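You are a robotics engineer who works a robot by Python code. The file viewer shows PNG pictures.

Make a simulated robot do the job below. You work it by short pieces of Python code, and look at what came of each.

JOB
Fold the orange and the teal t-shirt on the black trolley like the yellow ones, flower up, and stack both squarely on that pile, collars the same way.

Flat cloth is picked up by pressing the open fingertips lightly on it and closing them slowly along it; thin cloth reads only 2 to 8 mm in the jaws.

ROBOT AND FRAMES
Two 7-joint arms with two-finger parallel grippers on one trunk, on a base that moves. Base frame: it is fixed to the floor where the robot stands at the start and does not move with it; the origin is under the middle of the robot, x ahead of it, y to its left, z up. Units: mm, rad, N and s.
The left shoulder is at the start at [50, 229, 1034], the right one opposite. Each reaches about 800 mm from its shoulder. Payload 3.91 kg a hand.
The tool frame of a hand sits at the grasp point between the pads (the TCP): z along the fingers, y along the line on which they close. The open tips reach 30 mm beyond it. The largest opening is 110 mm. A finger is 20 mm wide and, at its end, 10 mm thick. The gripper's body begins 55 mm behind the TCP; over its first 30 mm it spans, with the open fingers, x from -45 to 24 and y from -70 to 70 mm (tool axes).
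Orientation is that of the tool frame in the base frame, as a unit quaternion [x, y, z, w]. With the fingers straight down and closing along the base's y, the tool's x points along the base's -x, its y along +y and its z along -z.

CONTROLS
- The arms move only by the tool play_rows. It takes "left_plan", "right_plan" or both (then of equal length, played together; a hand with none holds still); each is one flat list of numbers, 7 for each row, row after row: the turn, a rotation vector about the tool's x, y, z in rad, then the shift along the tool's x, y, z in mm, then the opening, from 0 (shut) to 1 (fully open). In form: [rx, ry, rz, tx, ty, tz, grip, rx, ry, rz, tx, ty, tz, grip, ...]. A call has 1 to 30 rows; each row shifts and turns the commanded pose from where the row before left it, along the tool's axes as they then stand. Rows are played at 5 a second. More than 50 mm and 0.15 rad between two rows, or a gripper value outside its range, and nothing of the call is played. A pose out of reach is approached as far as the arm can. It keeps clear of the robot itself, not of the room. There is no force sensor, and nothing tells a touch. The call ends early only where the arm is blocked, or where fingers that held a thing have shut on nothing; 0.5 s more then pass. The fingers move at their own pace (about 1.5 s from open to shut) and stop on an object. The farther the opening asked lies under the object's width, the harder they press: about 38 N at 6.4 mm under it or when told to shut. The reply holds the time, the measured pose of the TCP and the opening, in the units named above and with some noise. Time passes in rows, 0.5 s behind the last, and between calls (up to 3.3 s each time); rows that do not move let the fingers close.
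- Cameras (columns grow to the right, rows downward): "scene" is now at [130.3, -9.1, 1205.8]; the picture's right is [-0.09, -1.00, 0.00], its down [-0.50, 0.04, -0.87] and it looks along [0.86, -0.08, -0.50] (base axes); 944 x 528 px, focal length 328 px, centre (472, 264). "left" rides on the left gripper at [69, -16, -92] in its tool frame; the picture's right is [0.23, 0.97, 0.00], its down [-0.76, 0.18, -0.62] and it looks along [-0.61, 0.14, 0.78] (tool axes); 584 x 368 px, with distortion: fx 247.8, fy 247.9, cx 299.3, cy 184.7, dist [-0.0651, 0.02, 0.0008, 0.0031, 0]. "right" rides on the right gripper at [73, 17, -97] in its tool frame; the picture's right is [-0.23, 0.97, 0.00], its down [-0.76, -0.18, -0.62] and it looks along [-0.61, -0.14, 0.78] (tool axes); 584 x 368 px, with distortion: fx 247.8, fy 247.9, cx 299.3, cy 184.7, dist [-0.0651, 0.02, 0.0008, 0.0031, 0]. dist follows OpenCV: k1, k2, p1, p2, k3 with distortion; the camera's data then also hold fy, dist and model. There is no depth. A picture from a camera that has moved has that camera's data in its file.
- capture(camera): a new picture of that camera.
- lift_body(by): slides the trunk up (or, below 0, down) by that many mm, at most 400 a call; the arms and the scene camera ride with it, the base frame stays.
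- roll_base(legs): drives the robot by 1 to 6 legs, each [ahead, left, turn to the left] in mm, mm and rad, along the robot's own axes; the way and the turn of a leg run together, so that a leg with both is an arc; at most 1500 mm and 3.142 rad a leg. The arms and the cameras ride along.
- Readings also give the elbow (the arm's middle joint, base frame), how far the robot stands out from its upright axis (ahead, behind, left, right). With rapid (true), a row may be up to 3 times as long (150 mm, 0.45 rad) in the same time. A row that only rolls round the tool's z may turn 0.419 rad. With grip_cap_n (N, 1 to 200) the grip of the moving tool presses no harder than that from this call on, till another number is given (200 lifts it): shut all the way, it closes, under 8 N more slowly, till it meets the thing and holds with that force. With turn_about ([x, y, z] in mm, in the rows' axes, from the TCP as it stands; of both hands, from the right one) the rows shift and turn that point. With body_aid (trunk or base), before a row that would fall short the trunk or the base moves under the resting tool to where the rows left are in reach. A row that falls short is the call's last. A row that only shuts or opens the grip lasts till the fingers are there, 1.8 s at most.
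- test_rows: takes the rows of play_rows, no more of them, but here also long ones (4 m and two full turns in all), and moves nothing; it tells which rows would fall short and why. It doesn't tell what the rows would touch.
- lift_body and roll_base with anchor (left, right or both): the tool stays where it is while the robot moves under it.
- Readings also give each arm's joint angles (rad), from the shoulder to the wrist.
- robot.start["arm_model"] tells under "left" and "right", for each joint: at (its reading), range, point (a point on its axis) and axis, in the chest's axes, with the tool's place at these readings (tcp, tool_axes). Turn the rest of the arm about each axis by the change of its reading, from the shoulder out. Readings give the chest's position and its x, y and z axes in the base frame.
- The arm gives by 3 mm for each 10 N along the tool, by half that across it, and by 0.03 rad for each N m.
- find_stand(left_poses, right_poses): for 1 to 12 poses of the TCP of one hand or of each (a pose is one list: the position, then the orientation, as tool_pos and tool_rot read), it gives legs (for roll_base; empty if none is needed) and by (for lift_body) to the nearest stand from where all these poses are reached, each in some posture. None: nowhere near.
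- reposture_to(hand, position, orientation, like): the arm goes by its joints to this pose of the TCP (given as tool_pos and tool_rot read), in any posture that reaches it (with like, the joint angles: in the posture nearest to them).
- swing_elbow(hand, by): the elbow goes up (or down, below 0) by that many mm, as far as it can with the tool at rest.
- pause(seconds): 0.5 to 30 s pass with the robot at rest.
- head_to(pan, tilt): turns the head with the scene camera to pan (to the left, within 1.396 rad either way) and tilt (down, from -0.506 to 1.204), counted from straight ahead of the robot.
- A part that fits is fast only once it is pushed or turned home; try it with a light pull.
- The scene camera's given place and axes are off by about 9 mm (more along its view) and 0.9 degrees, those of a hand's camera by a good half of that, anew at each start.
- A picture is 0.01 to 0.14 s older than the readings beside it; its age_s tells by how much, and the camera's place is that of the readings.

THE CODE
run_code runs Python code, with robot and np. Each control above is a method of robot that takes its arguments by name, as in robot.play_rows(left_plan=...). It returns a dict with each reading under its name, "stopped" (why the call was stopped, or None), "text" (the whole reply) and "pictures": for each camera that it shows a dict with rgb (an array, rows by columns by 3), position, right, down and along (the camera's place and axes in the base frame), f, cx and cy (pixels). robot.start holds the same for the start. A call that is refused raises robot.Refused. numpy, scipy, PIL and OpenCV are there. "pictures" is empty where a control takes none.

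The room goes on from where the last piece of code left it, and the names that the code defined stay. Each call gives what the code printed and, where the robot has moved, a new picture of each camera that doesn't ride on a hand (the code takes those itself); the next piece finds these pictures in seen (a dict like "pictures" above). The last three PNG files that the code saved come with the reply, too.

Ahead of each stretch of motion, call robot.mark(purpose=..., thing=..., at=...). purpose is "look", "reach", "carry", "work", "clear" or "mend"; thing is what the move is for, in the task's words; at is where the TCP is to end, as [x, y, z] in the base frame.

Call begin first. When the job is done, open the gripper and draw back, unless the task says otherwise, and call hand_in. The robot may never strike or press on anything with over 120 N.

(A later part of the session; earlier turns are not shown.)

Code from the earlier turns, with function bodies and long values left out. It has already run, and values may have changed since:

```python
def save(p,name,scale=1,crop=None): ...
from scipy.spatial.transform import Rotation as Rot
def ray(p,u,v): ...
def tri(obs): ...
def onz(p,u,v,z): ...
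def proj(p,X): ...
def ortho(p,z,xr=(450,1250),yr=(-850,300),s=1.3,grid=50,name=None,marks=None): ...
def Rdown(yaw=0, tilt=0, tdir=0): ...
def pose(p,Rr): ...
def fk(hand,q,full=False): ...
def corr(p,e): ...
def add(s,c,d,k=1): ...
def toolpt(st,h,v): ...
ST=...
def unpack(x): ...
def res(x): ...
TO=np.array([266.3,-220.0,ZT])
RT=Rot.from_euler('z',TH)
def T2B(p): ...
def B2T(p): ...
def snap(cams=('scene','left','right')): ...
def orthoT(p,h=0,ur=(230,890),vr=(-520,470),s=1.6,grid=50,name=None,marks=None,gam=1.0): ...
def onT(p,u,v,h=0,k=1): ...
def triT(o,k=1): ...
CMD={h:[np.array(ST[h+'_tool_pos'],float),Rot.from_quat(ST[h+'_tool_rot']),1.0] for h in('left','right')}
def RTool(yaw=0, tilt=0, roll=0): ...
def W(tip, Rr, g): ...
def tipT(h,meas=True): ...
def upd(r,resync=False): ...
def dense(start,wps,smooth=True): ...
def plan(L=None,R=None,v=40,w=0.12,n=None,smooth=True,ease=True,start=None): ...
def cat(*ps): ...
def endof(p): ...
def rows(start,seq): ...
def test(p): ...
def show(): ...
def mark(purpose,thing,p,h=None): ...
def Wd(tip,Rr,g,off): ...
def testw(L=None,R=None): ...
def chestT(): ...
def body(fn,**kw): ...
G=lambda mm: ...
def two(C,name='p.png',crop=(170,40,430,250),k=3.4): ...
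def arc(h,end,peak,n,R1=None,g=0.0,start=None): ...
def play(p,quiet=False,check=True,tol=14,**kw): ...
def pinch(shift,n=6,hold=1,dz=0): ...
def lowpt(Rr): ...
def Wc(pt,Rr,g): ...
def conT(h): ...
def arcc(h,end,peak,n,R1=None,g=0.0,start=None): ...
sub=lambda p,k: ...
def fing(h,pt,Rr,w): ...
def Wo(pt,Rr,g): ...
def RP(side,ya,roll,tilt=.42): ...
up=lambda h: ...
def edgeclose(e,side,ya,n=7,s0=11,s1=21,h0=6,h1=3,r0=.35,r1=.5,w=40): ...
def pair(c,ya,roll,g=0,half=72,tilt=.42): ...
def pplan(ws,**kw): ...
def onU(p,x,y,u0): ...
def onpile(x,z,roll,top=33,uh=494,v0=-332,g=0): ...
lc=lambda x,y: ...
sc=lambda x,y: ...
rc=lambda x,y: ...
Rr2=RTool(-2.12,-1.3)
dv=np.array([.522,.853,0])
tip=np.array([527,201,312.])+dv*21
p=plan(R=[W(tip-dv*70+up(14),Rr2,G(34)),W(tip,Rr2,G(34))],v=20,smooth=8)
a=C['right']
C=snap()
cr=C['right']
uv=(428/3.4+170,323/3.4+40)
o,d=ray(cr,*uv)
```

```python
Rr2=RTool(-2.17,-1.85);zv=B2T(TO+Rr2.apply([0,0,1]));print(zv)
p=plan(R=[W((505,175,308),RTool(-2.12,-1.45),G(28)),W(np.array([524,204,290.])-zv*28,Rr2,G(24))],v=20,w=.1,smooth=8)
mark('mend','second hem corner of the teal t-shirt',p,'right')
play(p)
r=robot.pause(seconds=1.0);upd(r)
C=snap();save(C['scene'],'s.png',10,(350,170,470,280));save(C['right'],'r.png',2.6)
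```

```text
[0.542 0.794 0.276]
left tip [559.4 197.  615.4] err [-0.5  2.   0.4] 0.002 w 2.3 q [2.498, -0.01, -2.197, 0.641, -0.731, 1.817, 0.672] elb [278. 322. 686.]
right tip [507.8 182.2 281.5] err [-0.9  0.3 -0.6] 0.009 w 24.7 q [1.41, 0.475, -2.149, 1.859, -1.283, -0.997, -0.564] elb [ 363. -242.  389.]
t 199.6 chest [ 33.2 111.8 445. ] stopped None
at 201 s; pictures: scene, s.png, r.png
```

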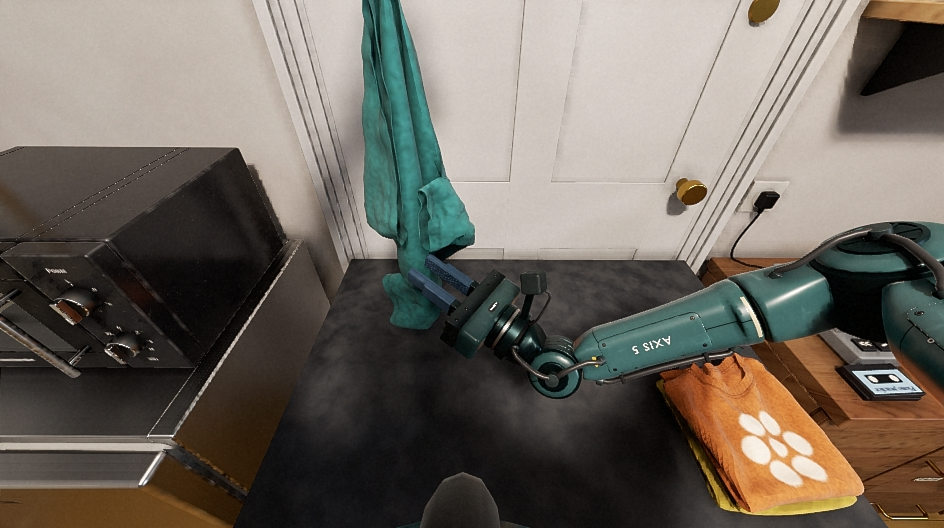

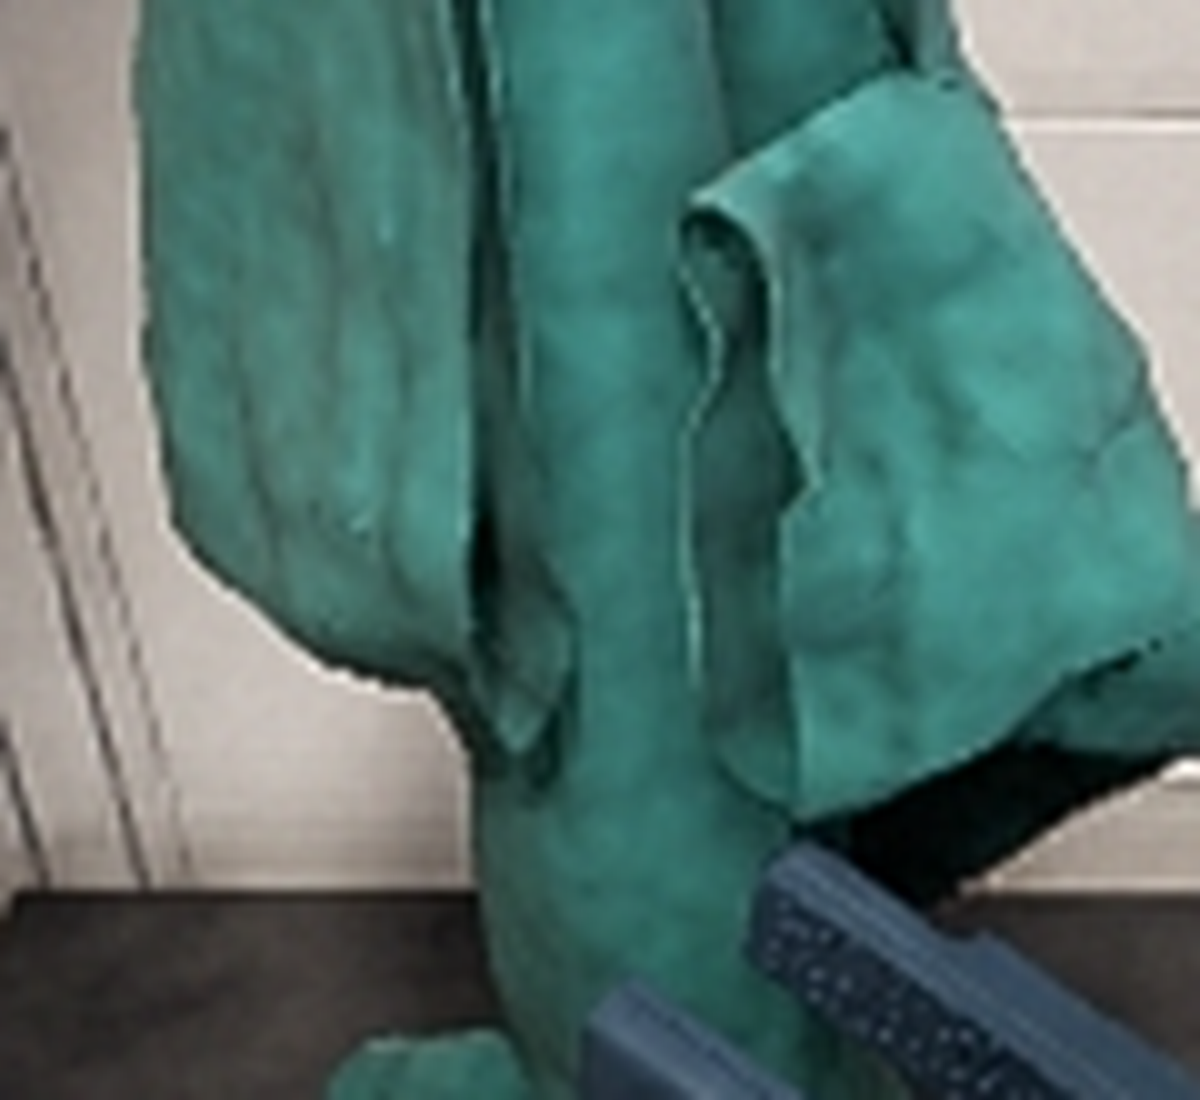

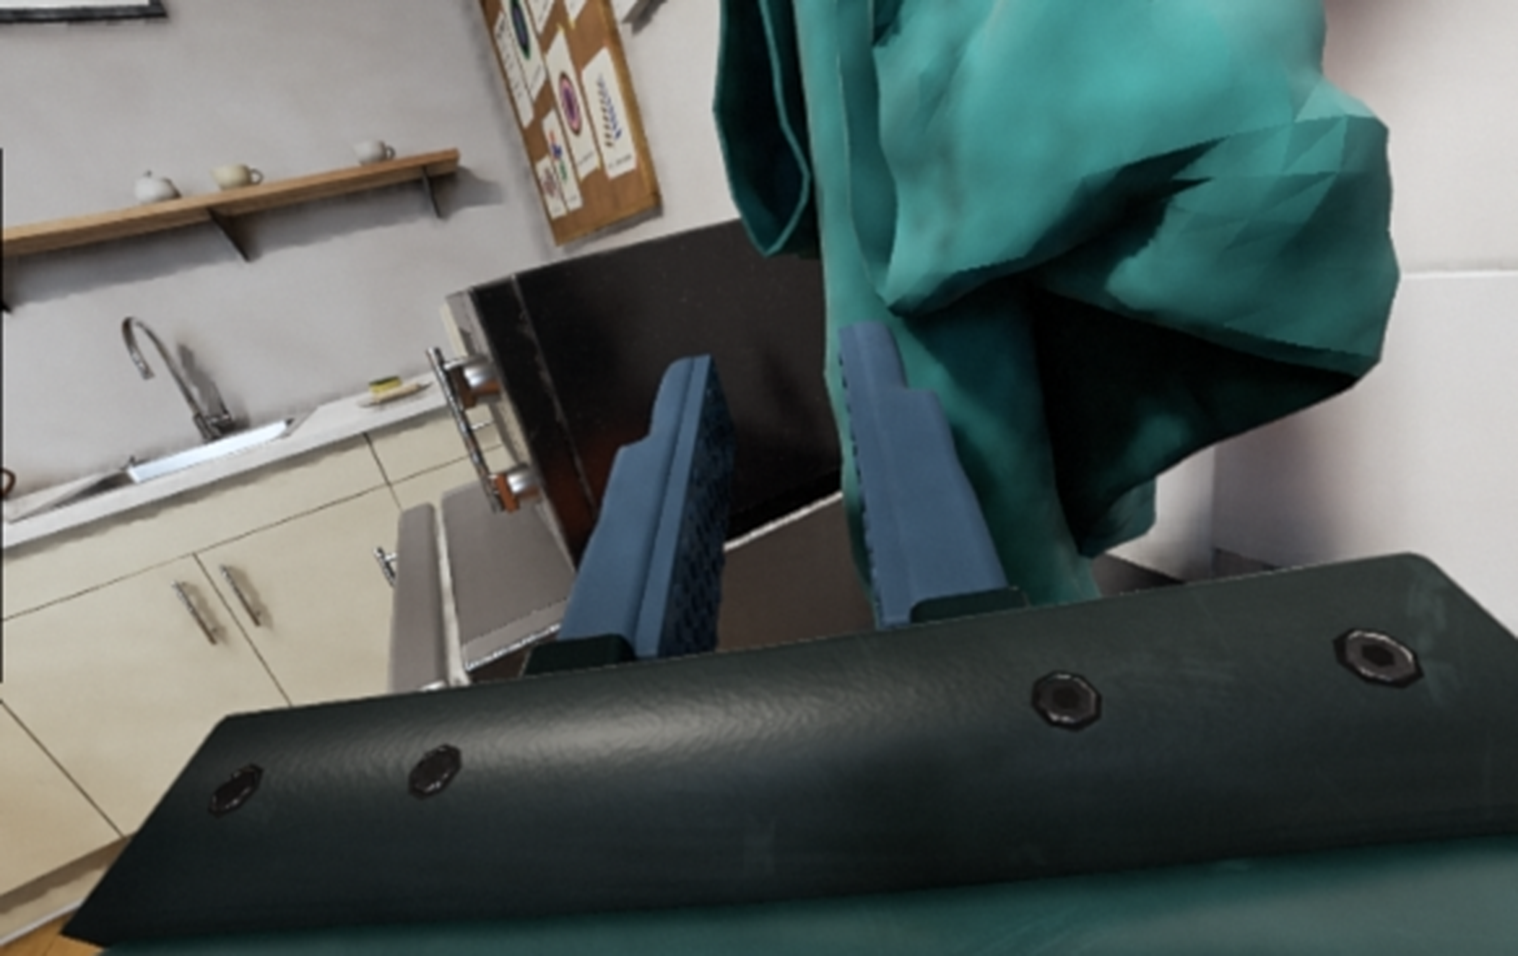

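```python
show()
```

```text
left tip [559.5 197.  615.3] err [-0.4  2.   0.3] 0.002 w 2.3 q [2.498, -0.01, -2.197, 0.641, -0.731, 1.817, 0.672] elb [278. 322. 686.]
right tip [507.8 182.3 281.3] err [-0.9  0.4 -0.7] 0.012 w 24.7 q [1.41, 0.475, -2.149, 1.859, -1.281, -0.995, -0.564] elb [ 363. -242.  389.]
t 200.9 chest [ 33.3 111.8 445. ] stopped None
at 201 s; pictures: none, as the robot has not moved
```

```python
C=snap()
save(C['scene'],'s.png',2)
save(C['right'],'r.png',2.6)
save(C['scene'],'sz.png',10,(350,170,470,290))
```

```text
at 201 s; pictures: s.png, r.png, sz.png
```

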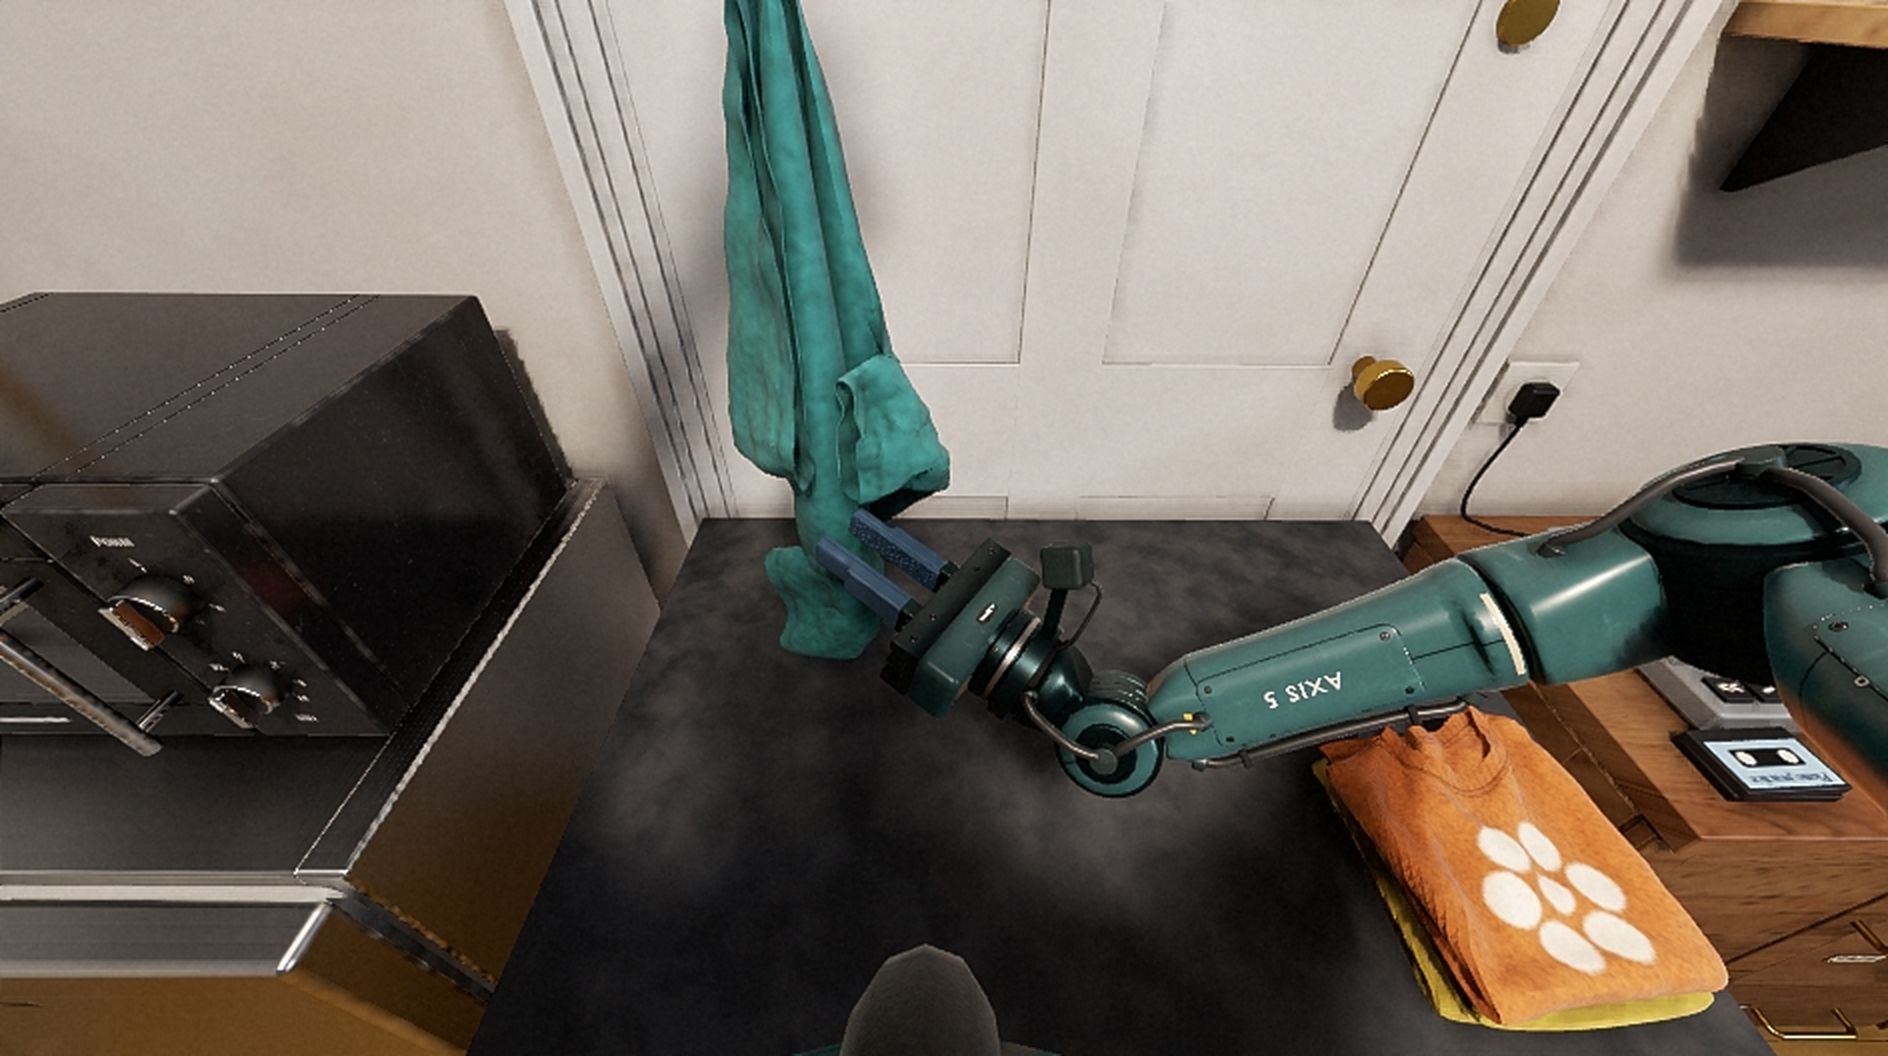

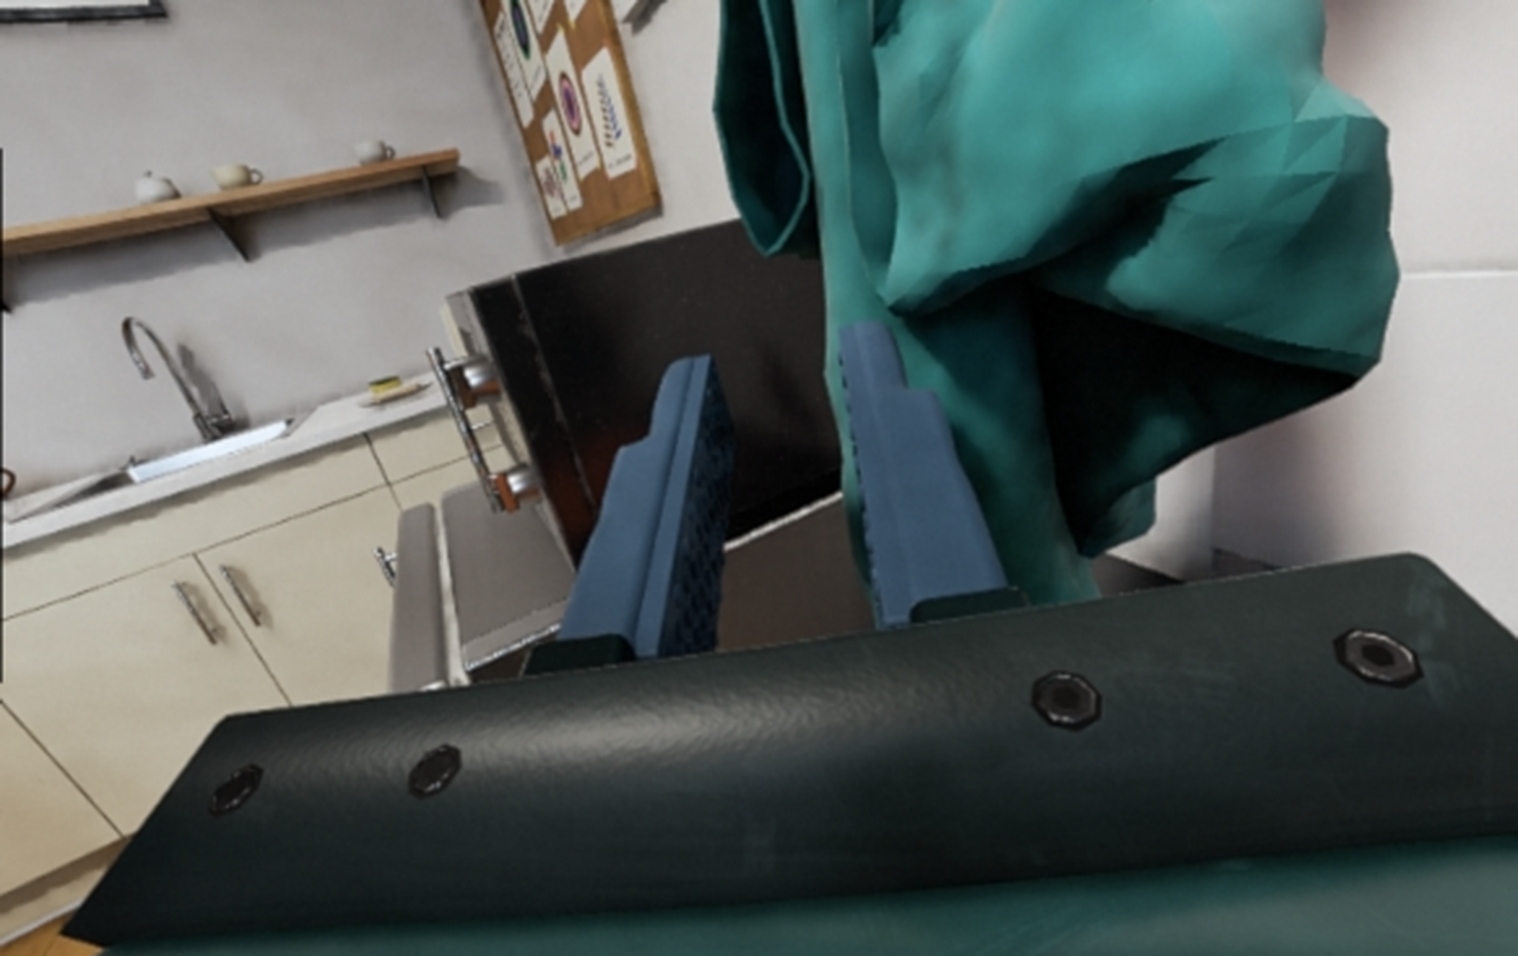

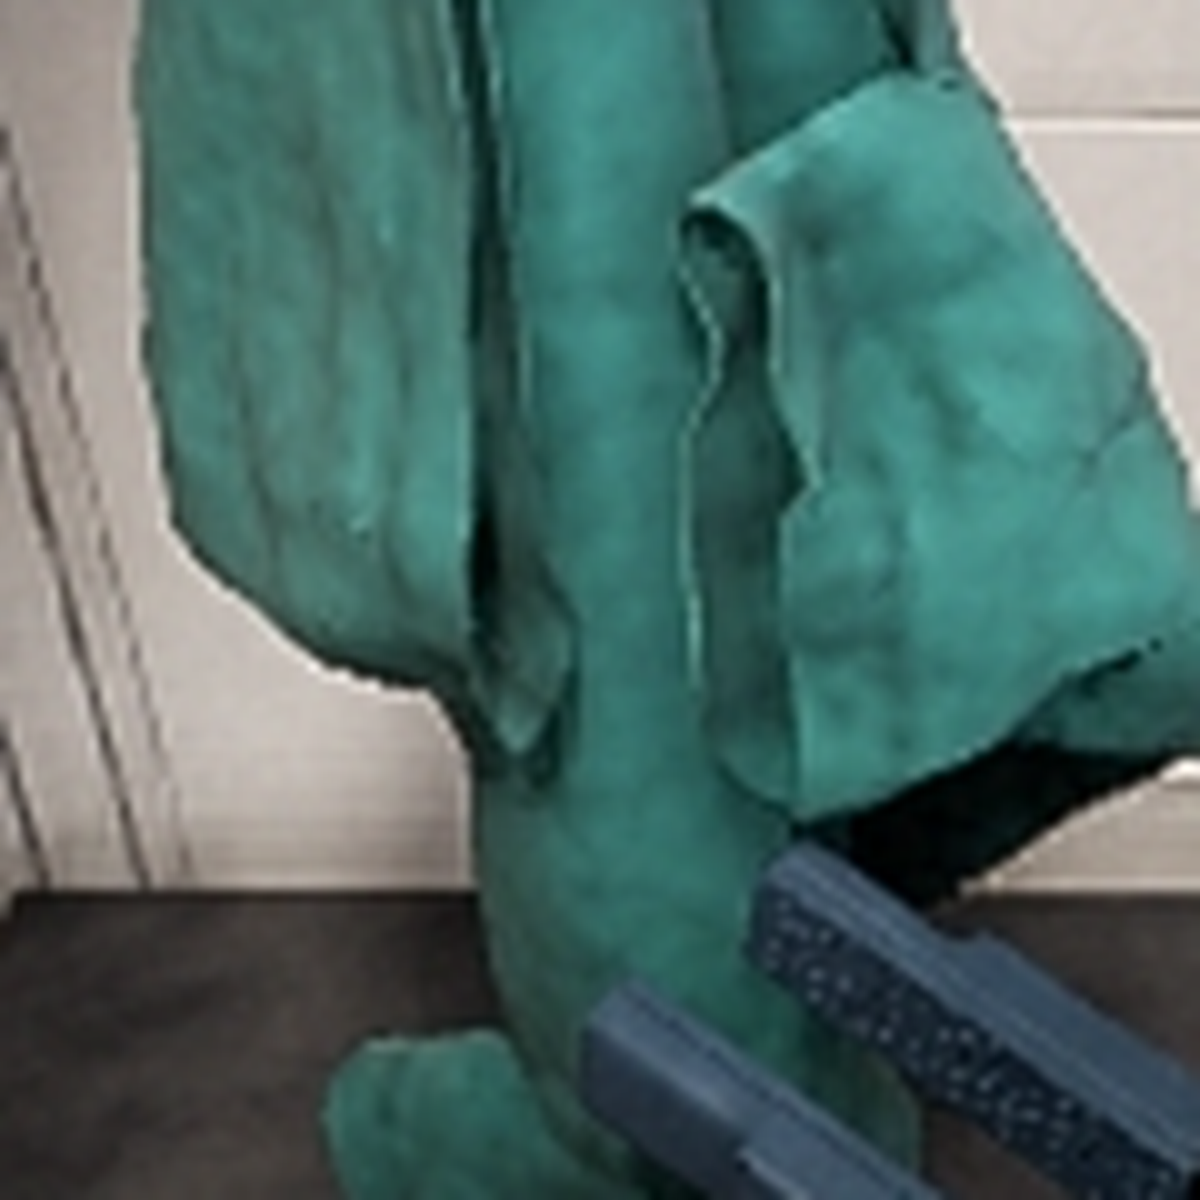

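```python
def sz(x,y): return (C['scene'],350+x/10,170+y/10)
def rz(x,y): return (C['right'],x/2.6,y/2.6)
Rr=Rot.from_quat(ST['right_tool_rot']);P0=np.array(ST['right_tool_pos'])
def tool(Xt): return (Rr.inv().apply(T2B(Xt)-P0)).round(1)
for nm,a,b in [('corner',(515,750),(768,255)),('farlip',(572,635),(808,180)),('nearlip',(472,560),(716,110)),('near finger top inner',(632,985),(712,355)),('far finger top inner',(765,872),(840,328)),('sleeve low',(800,822),(893,312))]:
    X,e=triT([sz(*a),rz(*b)]);print(nm,X,e,'tool',tool(X))
print((RT.inv()*Rr).as_matrix().round(3))
save(C['right'],'r.png',8,(250,0,380,160))
save(C['left'],'l.png',2.6)
```

```text
corner [526.1 208.  304.2] [0.4, 0.4] tool [13.7  0.8 66.5]
farlip [535.1 199.5 318.2] [1.2, 1.2] tool [27.7 12.9 68.3]
nearlip [521.5 208.5 338.1] [0.2, 0.2] tool [46.9 -3.5 73.4]
near finger top inner [497.3 189.7 287.8] [1.5, 1.5] tool [  6.1 -12.8  32. ]
far finger top inner [520.  174.  288.4] [1.1, 1.1] tool [ 6.9 14.7 31.8]
sleeve low [530.7 170.  289. ] [1.2, 1.2] tool [ 6.8 25.9 34.5]
[[-0.146  0.829  0.539]
 [-0.224 -0.558  0.799]
 [ 0.964 -0.004  0.267]]
at 201 s; pictures: r.png, l.png
```

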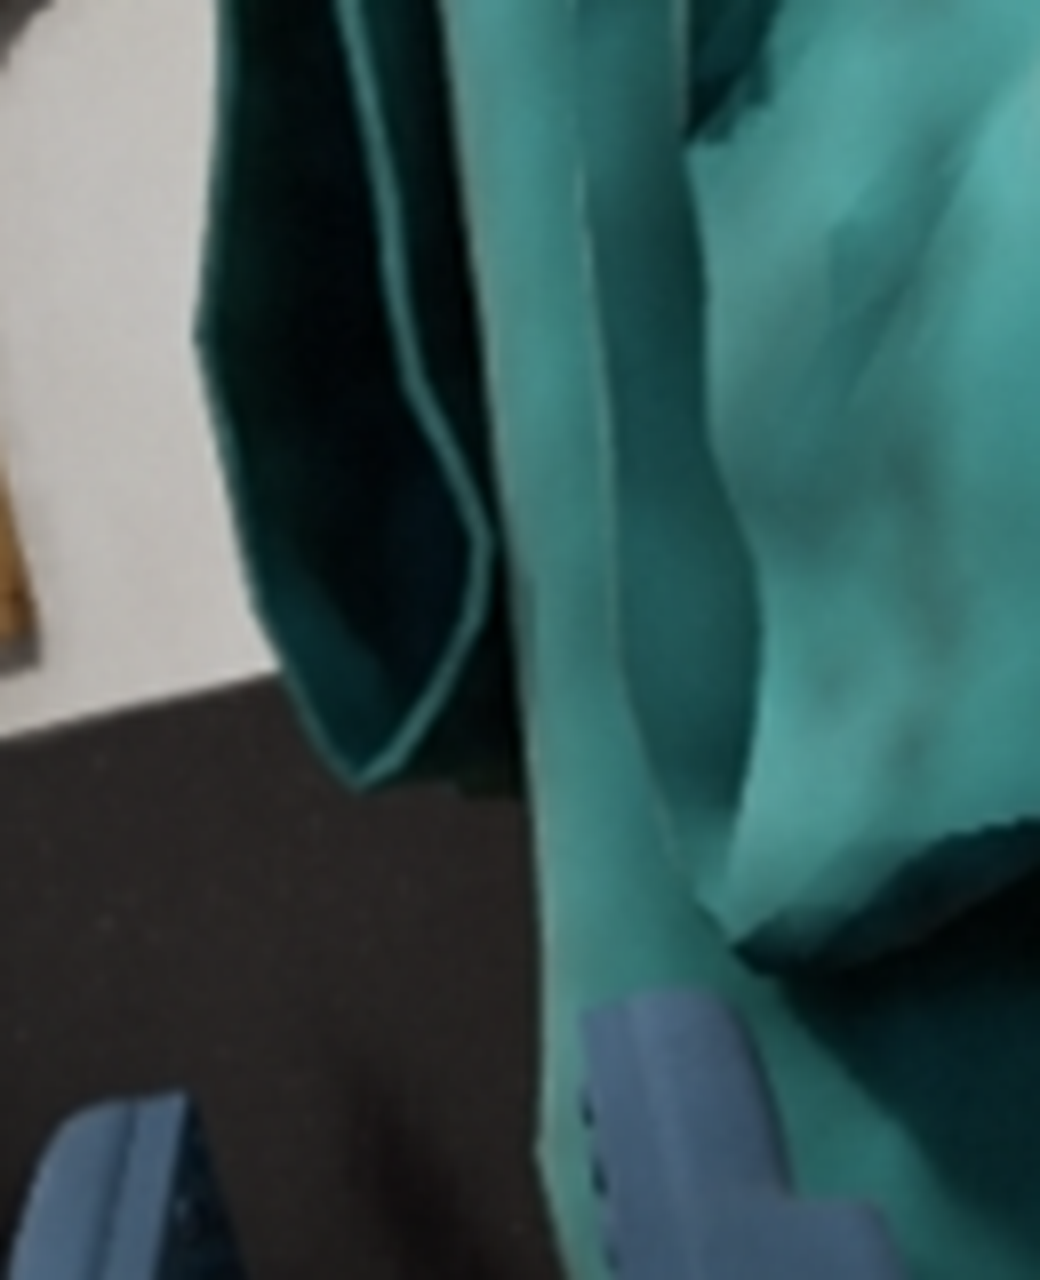

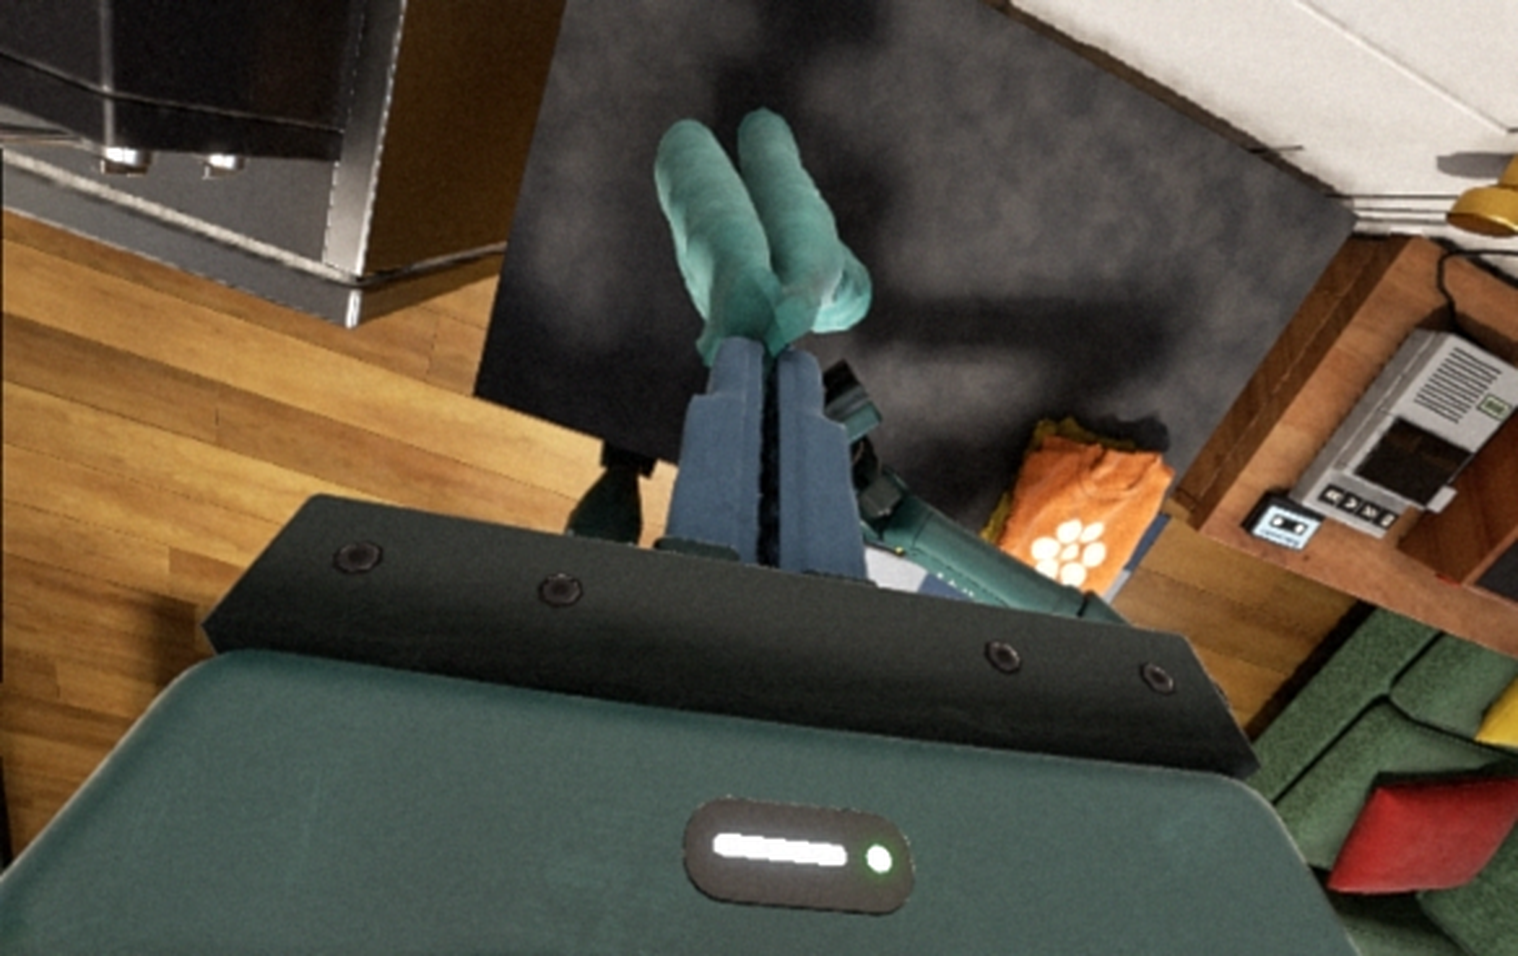

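```python
def Wt(h,d,g,Rn=None,base=None):
    a=base or CMD[h];return [a[0]+a[1].apply(d),Rn or a[1],g]
p=plan(R=[Wt('right',[-2,-5,36],G(24)),Wt('right',[3,-5,52],G(24)),Wt('right',[24,-4,53],G(24))],v=14,smooth=True)
mark('reach','teal t-shirt (second hem corner)',p);play(p)
C=snap()
save(C['right'],'r.png',2.6)
save(C['scene'],'sz.png',10,(350,170,470,290))
```

```text
left tip [559.5 197.1 615.3] err [-0.5  2.2  0.3] 0.003 w 2.3 q [2.496, -0.014, -2.197, 0.634, -0.731, 1.82, 0.67] elb [278. 321. 685.]
right tip [529.6 221.8 319.1] err [-0.8  1.1 -0.8] 0.006 w 24.7 q [1.471, 0.382, -2.068, 1.805, -1.148, -0.925, -0.599] elb [ 377. -215.  405.]
t 203.0 chest [ 33.2 111.9 444.3] stopped None
at 204 s; pictures: scene, r.png, sz.png
```

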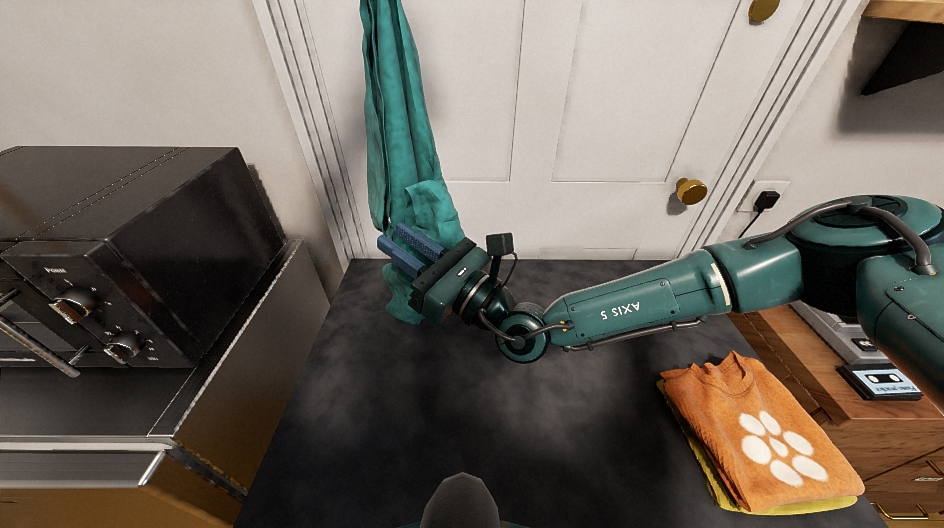

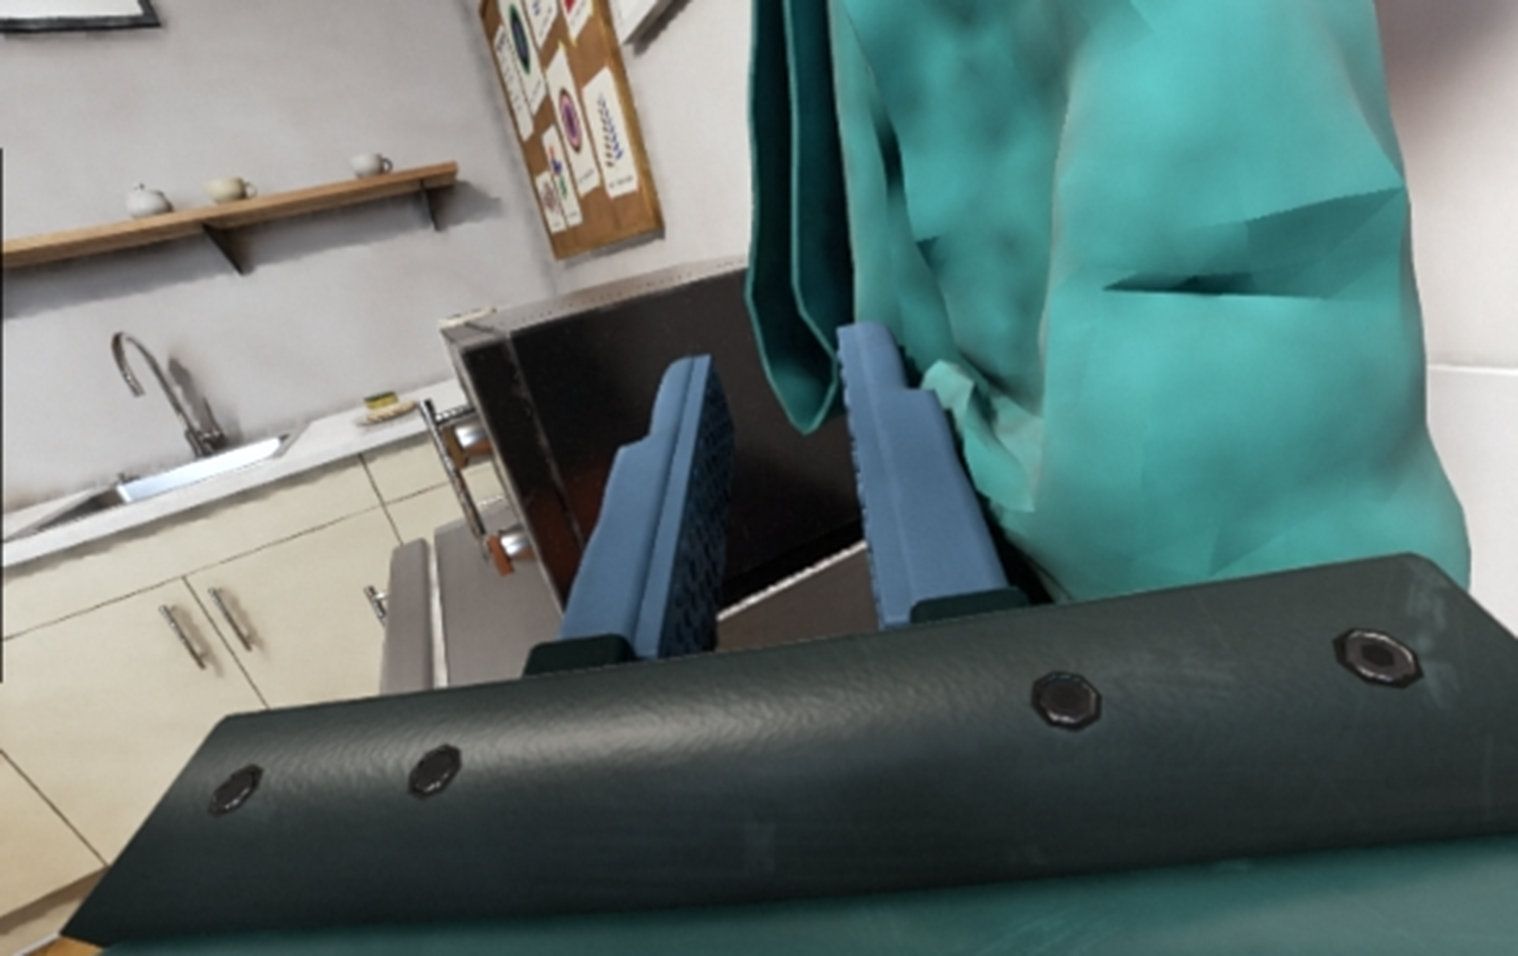

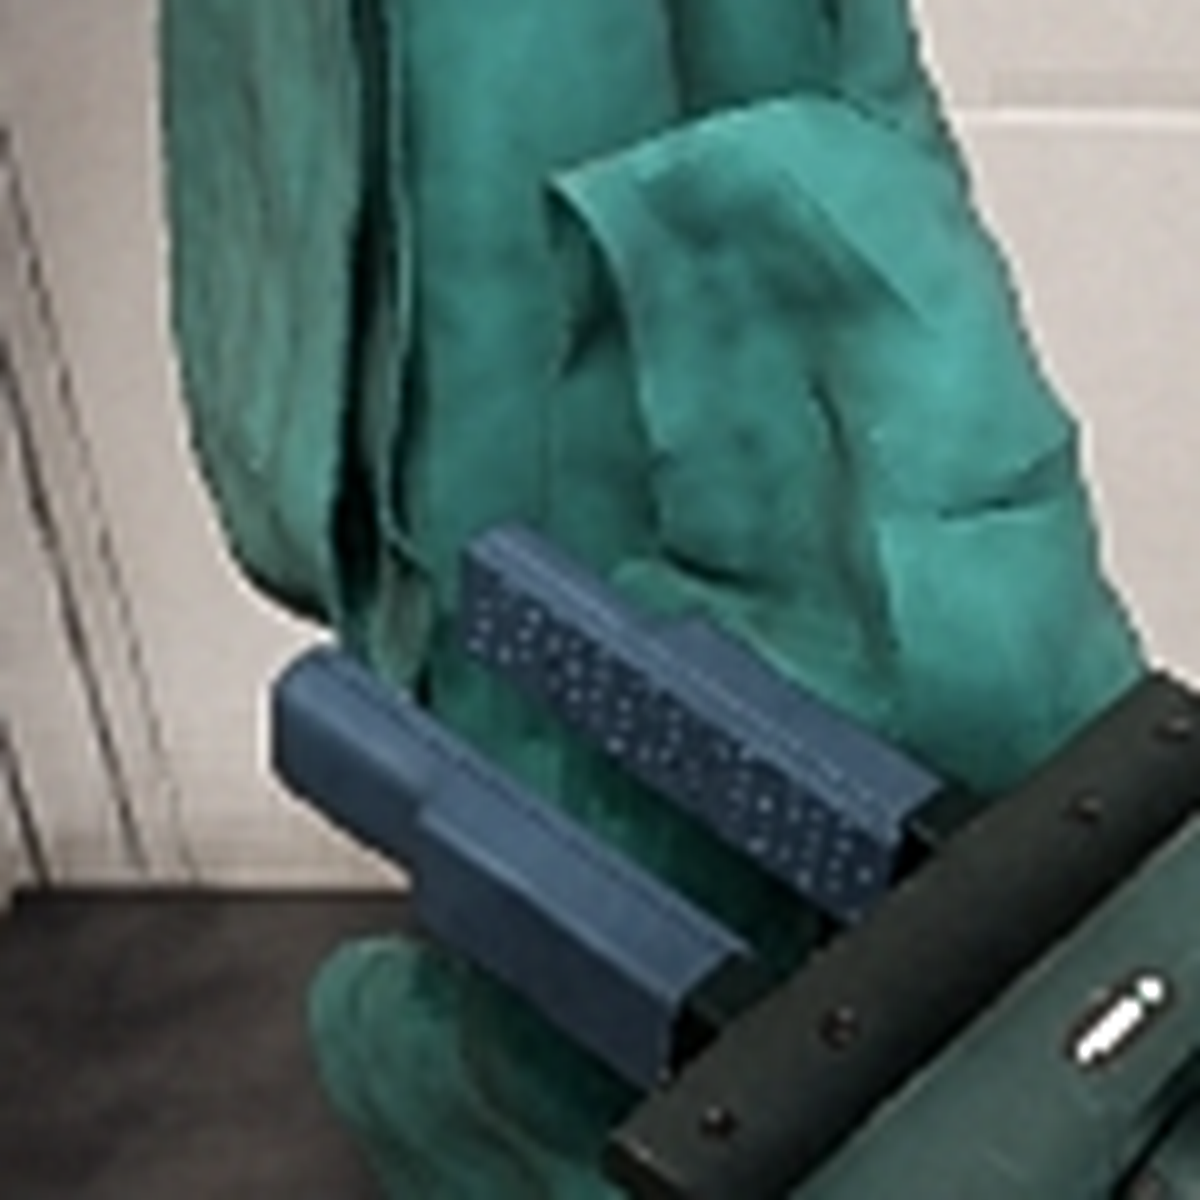

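```python
C=snap()
save(C['right'],'r.png',8,(250,60,400,210))
save(C['scene'],'sz.png',16,(360,200,430,270))
save(C['left'],'l.png',4,(200,0,400,200))
Rr=Rot.from_quat(ST['right_tool_rot']);P0=np.array(ST['right_tool_pos'])
for nm,a,b in [('corner',(405,700),(805,433)),('farlip',(430,590),(838,370)),('nearlip',(335,560),(747,290))]:
    X,e=triT([sz(*a),rz(*b)]);print(nm,X,e,'tool',tool(X))
```

```text
corner [536.5 225.3 303.9] [0.2, 0.2] tool [-16.4   3.8  32.3]
farlip [545.7 221.6 316.4] [0.3, 0.3] tool [-5.  13.5 37.7]
nearlip [529.  227.6 335.7] [3.0, 3.0] tool [14.8 -3.7 38.8]
at 204 s; pictures: r.png, sz.png, l.png
```

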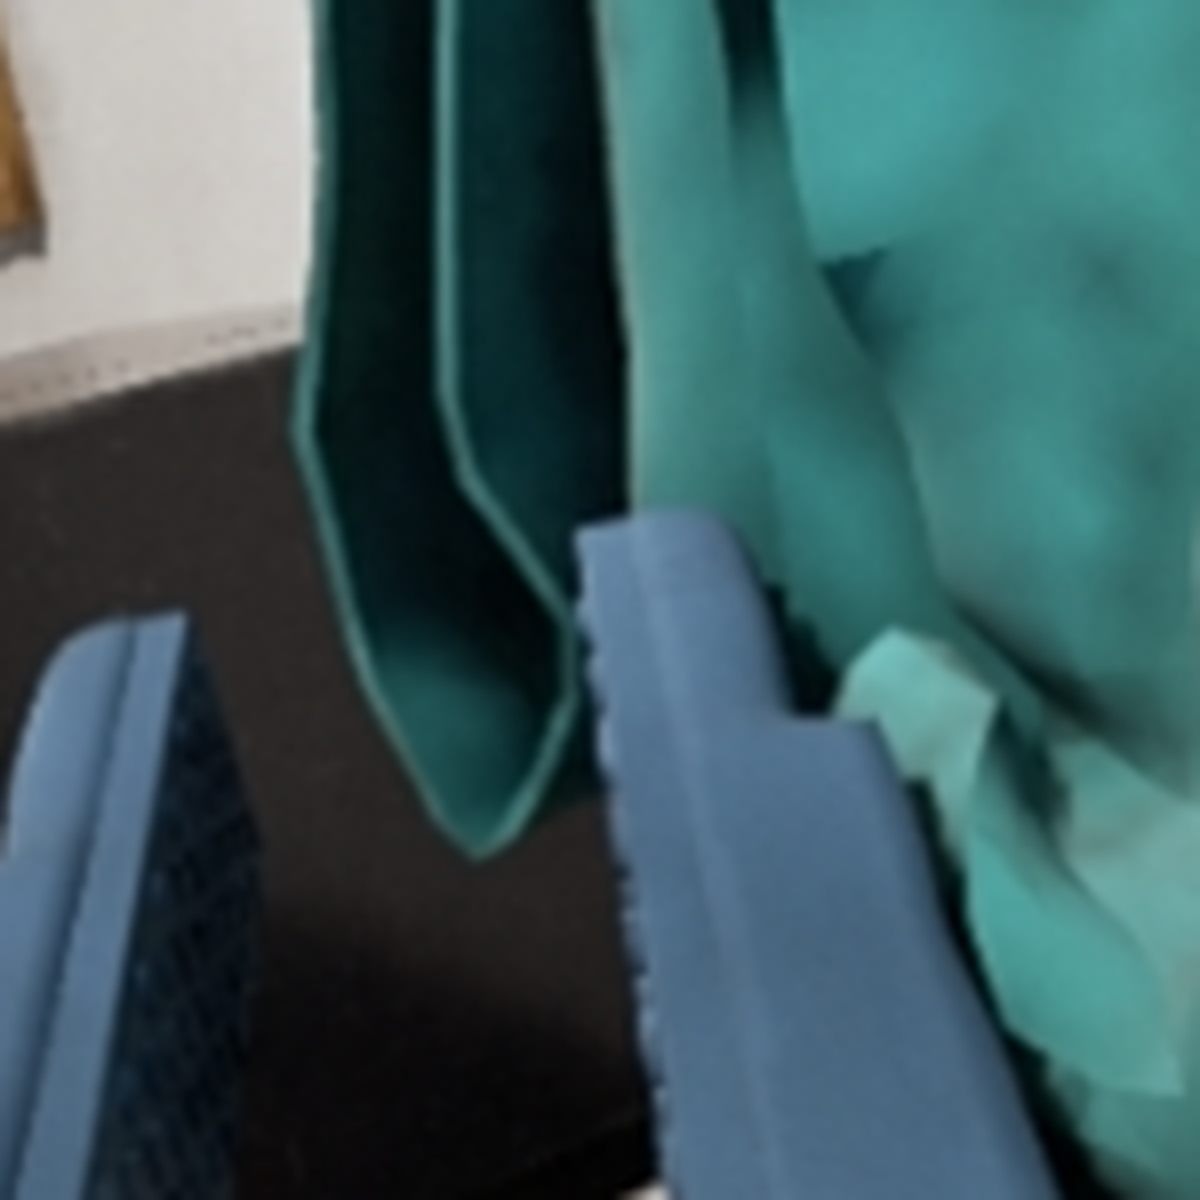

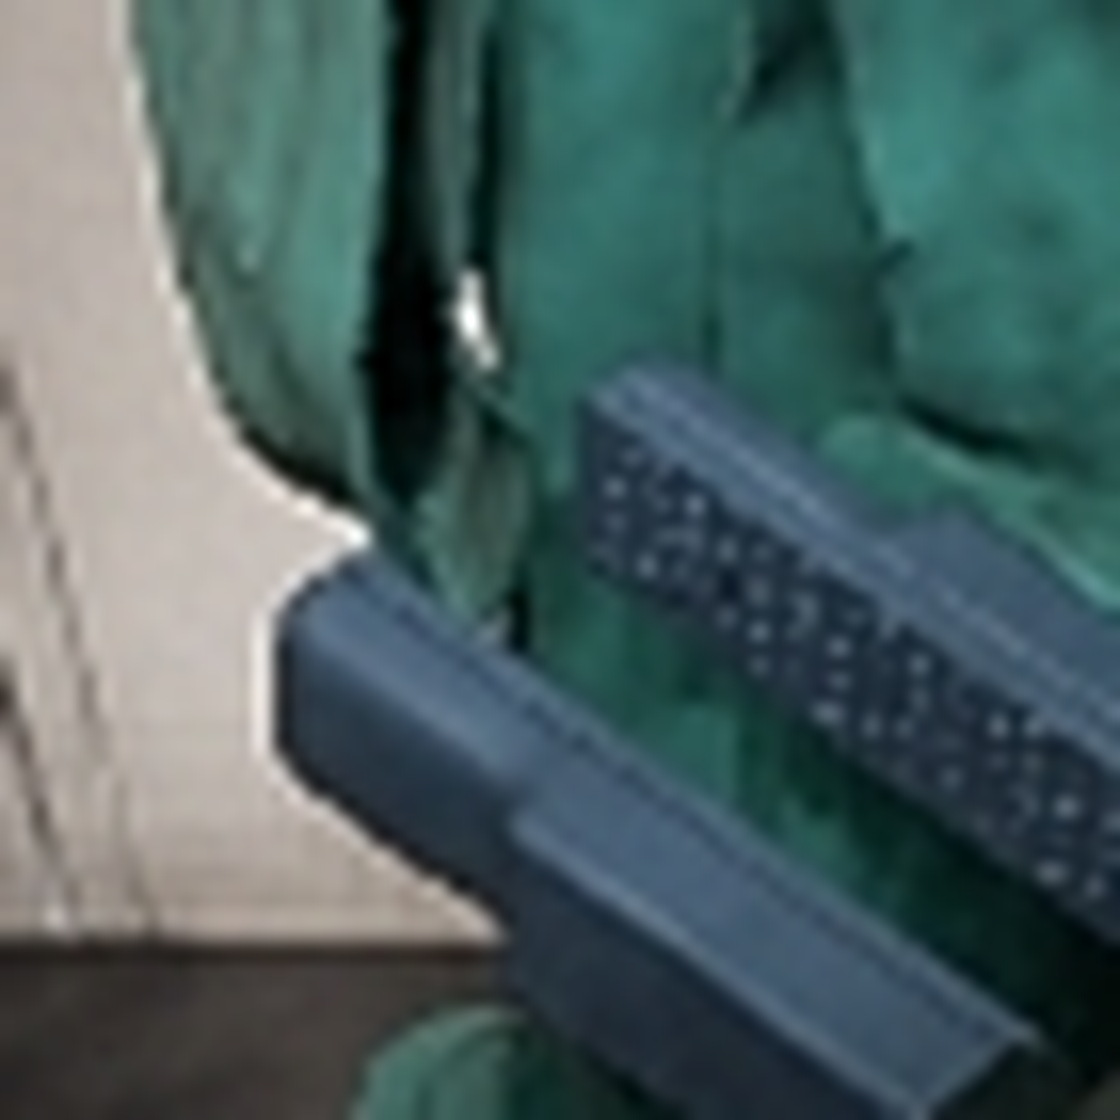

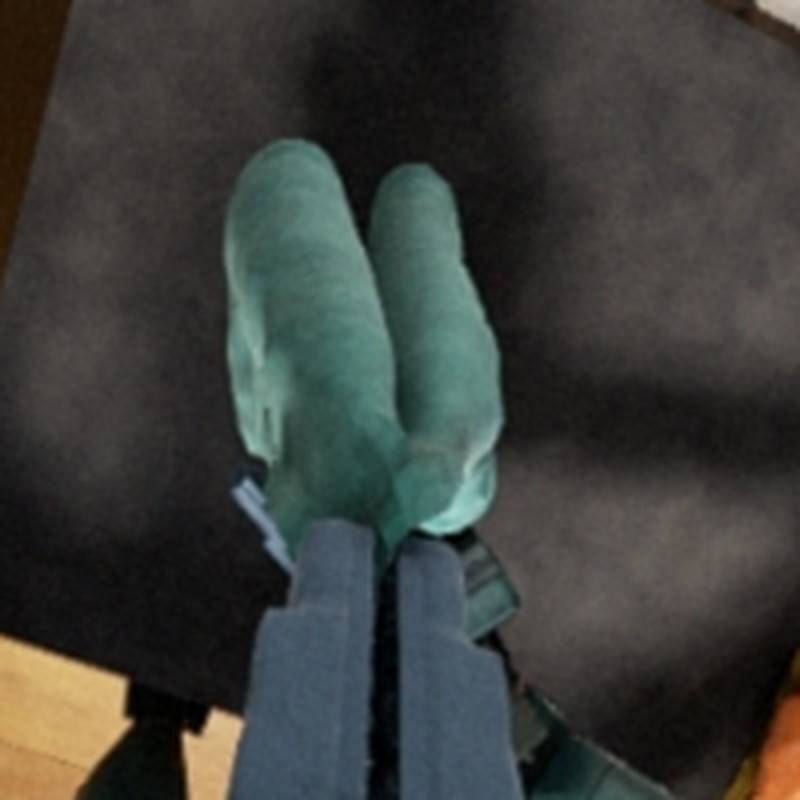

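```python
tl=B2T(CMD['left'][0]+CMD['left'][1].apply([0,0,30]));print(tl)
p=plan(L=[W(tl,RTool(3.38,-.25),0),W(tl,RTool(3.7,-.22),0)],R=[Wt('right',[14,-2,0],G(25)),Wt('right',[14,-2,6],G(25))],n=7,smooth=True)
print(test(p))
mark('reach','teal t-shirt (second hem corner)',p,'right');play(p)
robot.pause(seconds=0.8)
C=snap()
save(C['right'],'r.png',2.6)
save(C['scene'],'sz.png',10,(350,170,470,290))
```

```text
[560. 195. 615.]
every row is in reach
left tip [558.6 197.4 614.9] err [-1.5  2.5 -0.1] 0.006 w 2.3 q [2.429, -0.134, -2.264, 0.407, -0.737, 1.965, 0.974] elb [291. 285. 667.]
right tip [529.9 224.3 334. ] err [ 0.   0.8 -1. ] 0.006 w 24.7 q [1.494, 0.387, -2.047, 1.827, -1.112, -0.906, -0.62] elb [ 377. -216.  412.]
t 205.8 chest [ 33.  112.  444.3] stopped None
at 207 s; pictures: scene, r.png, sz.png
```

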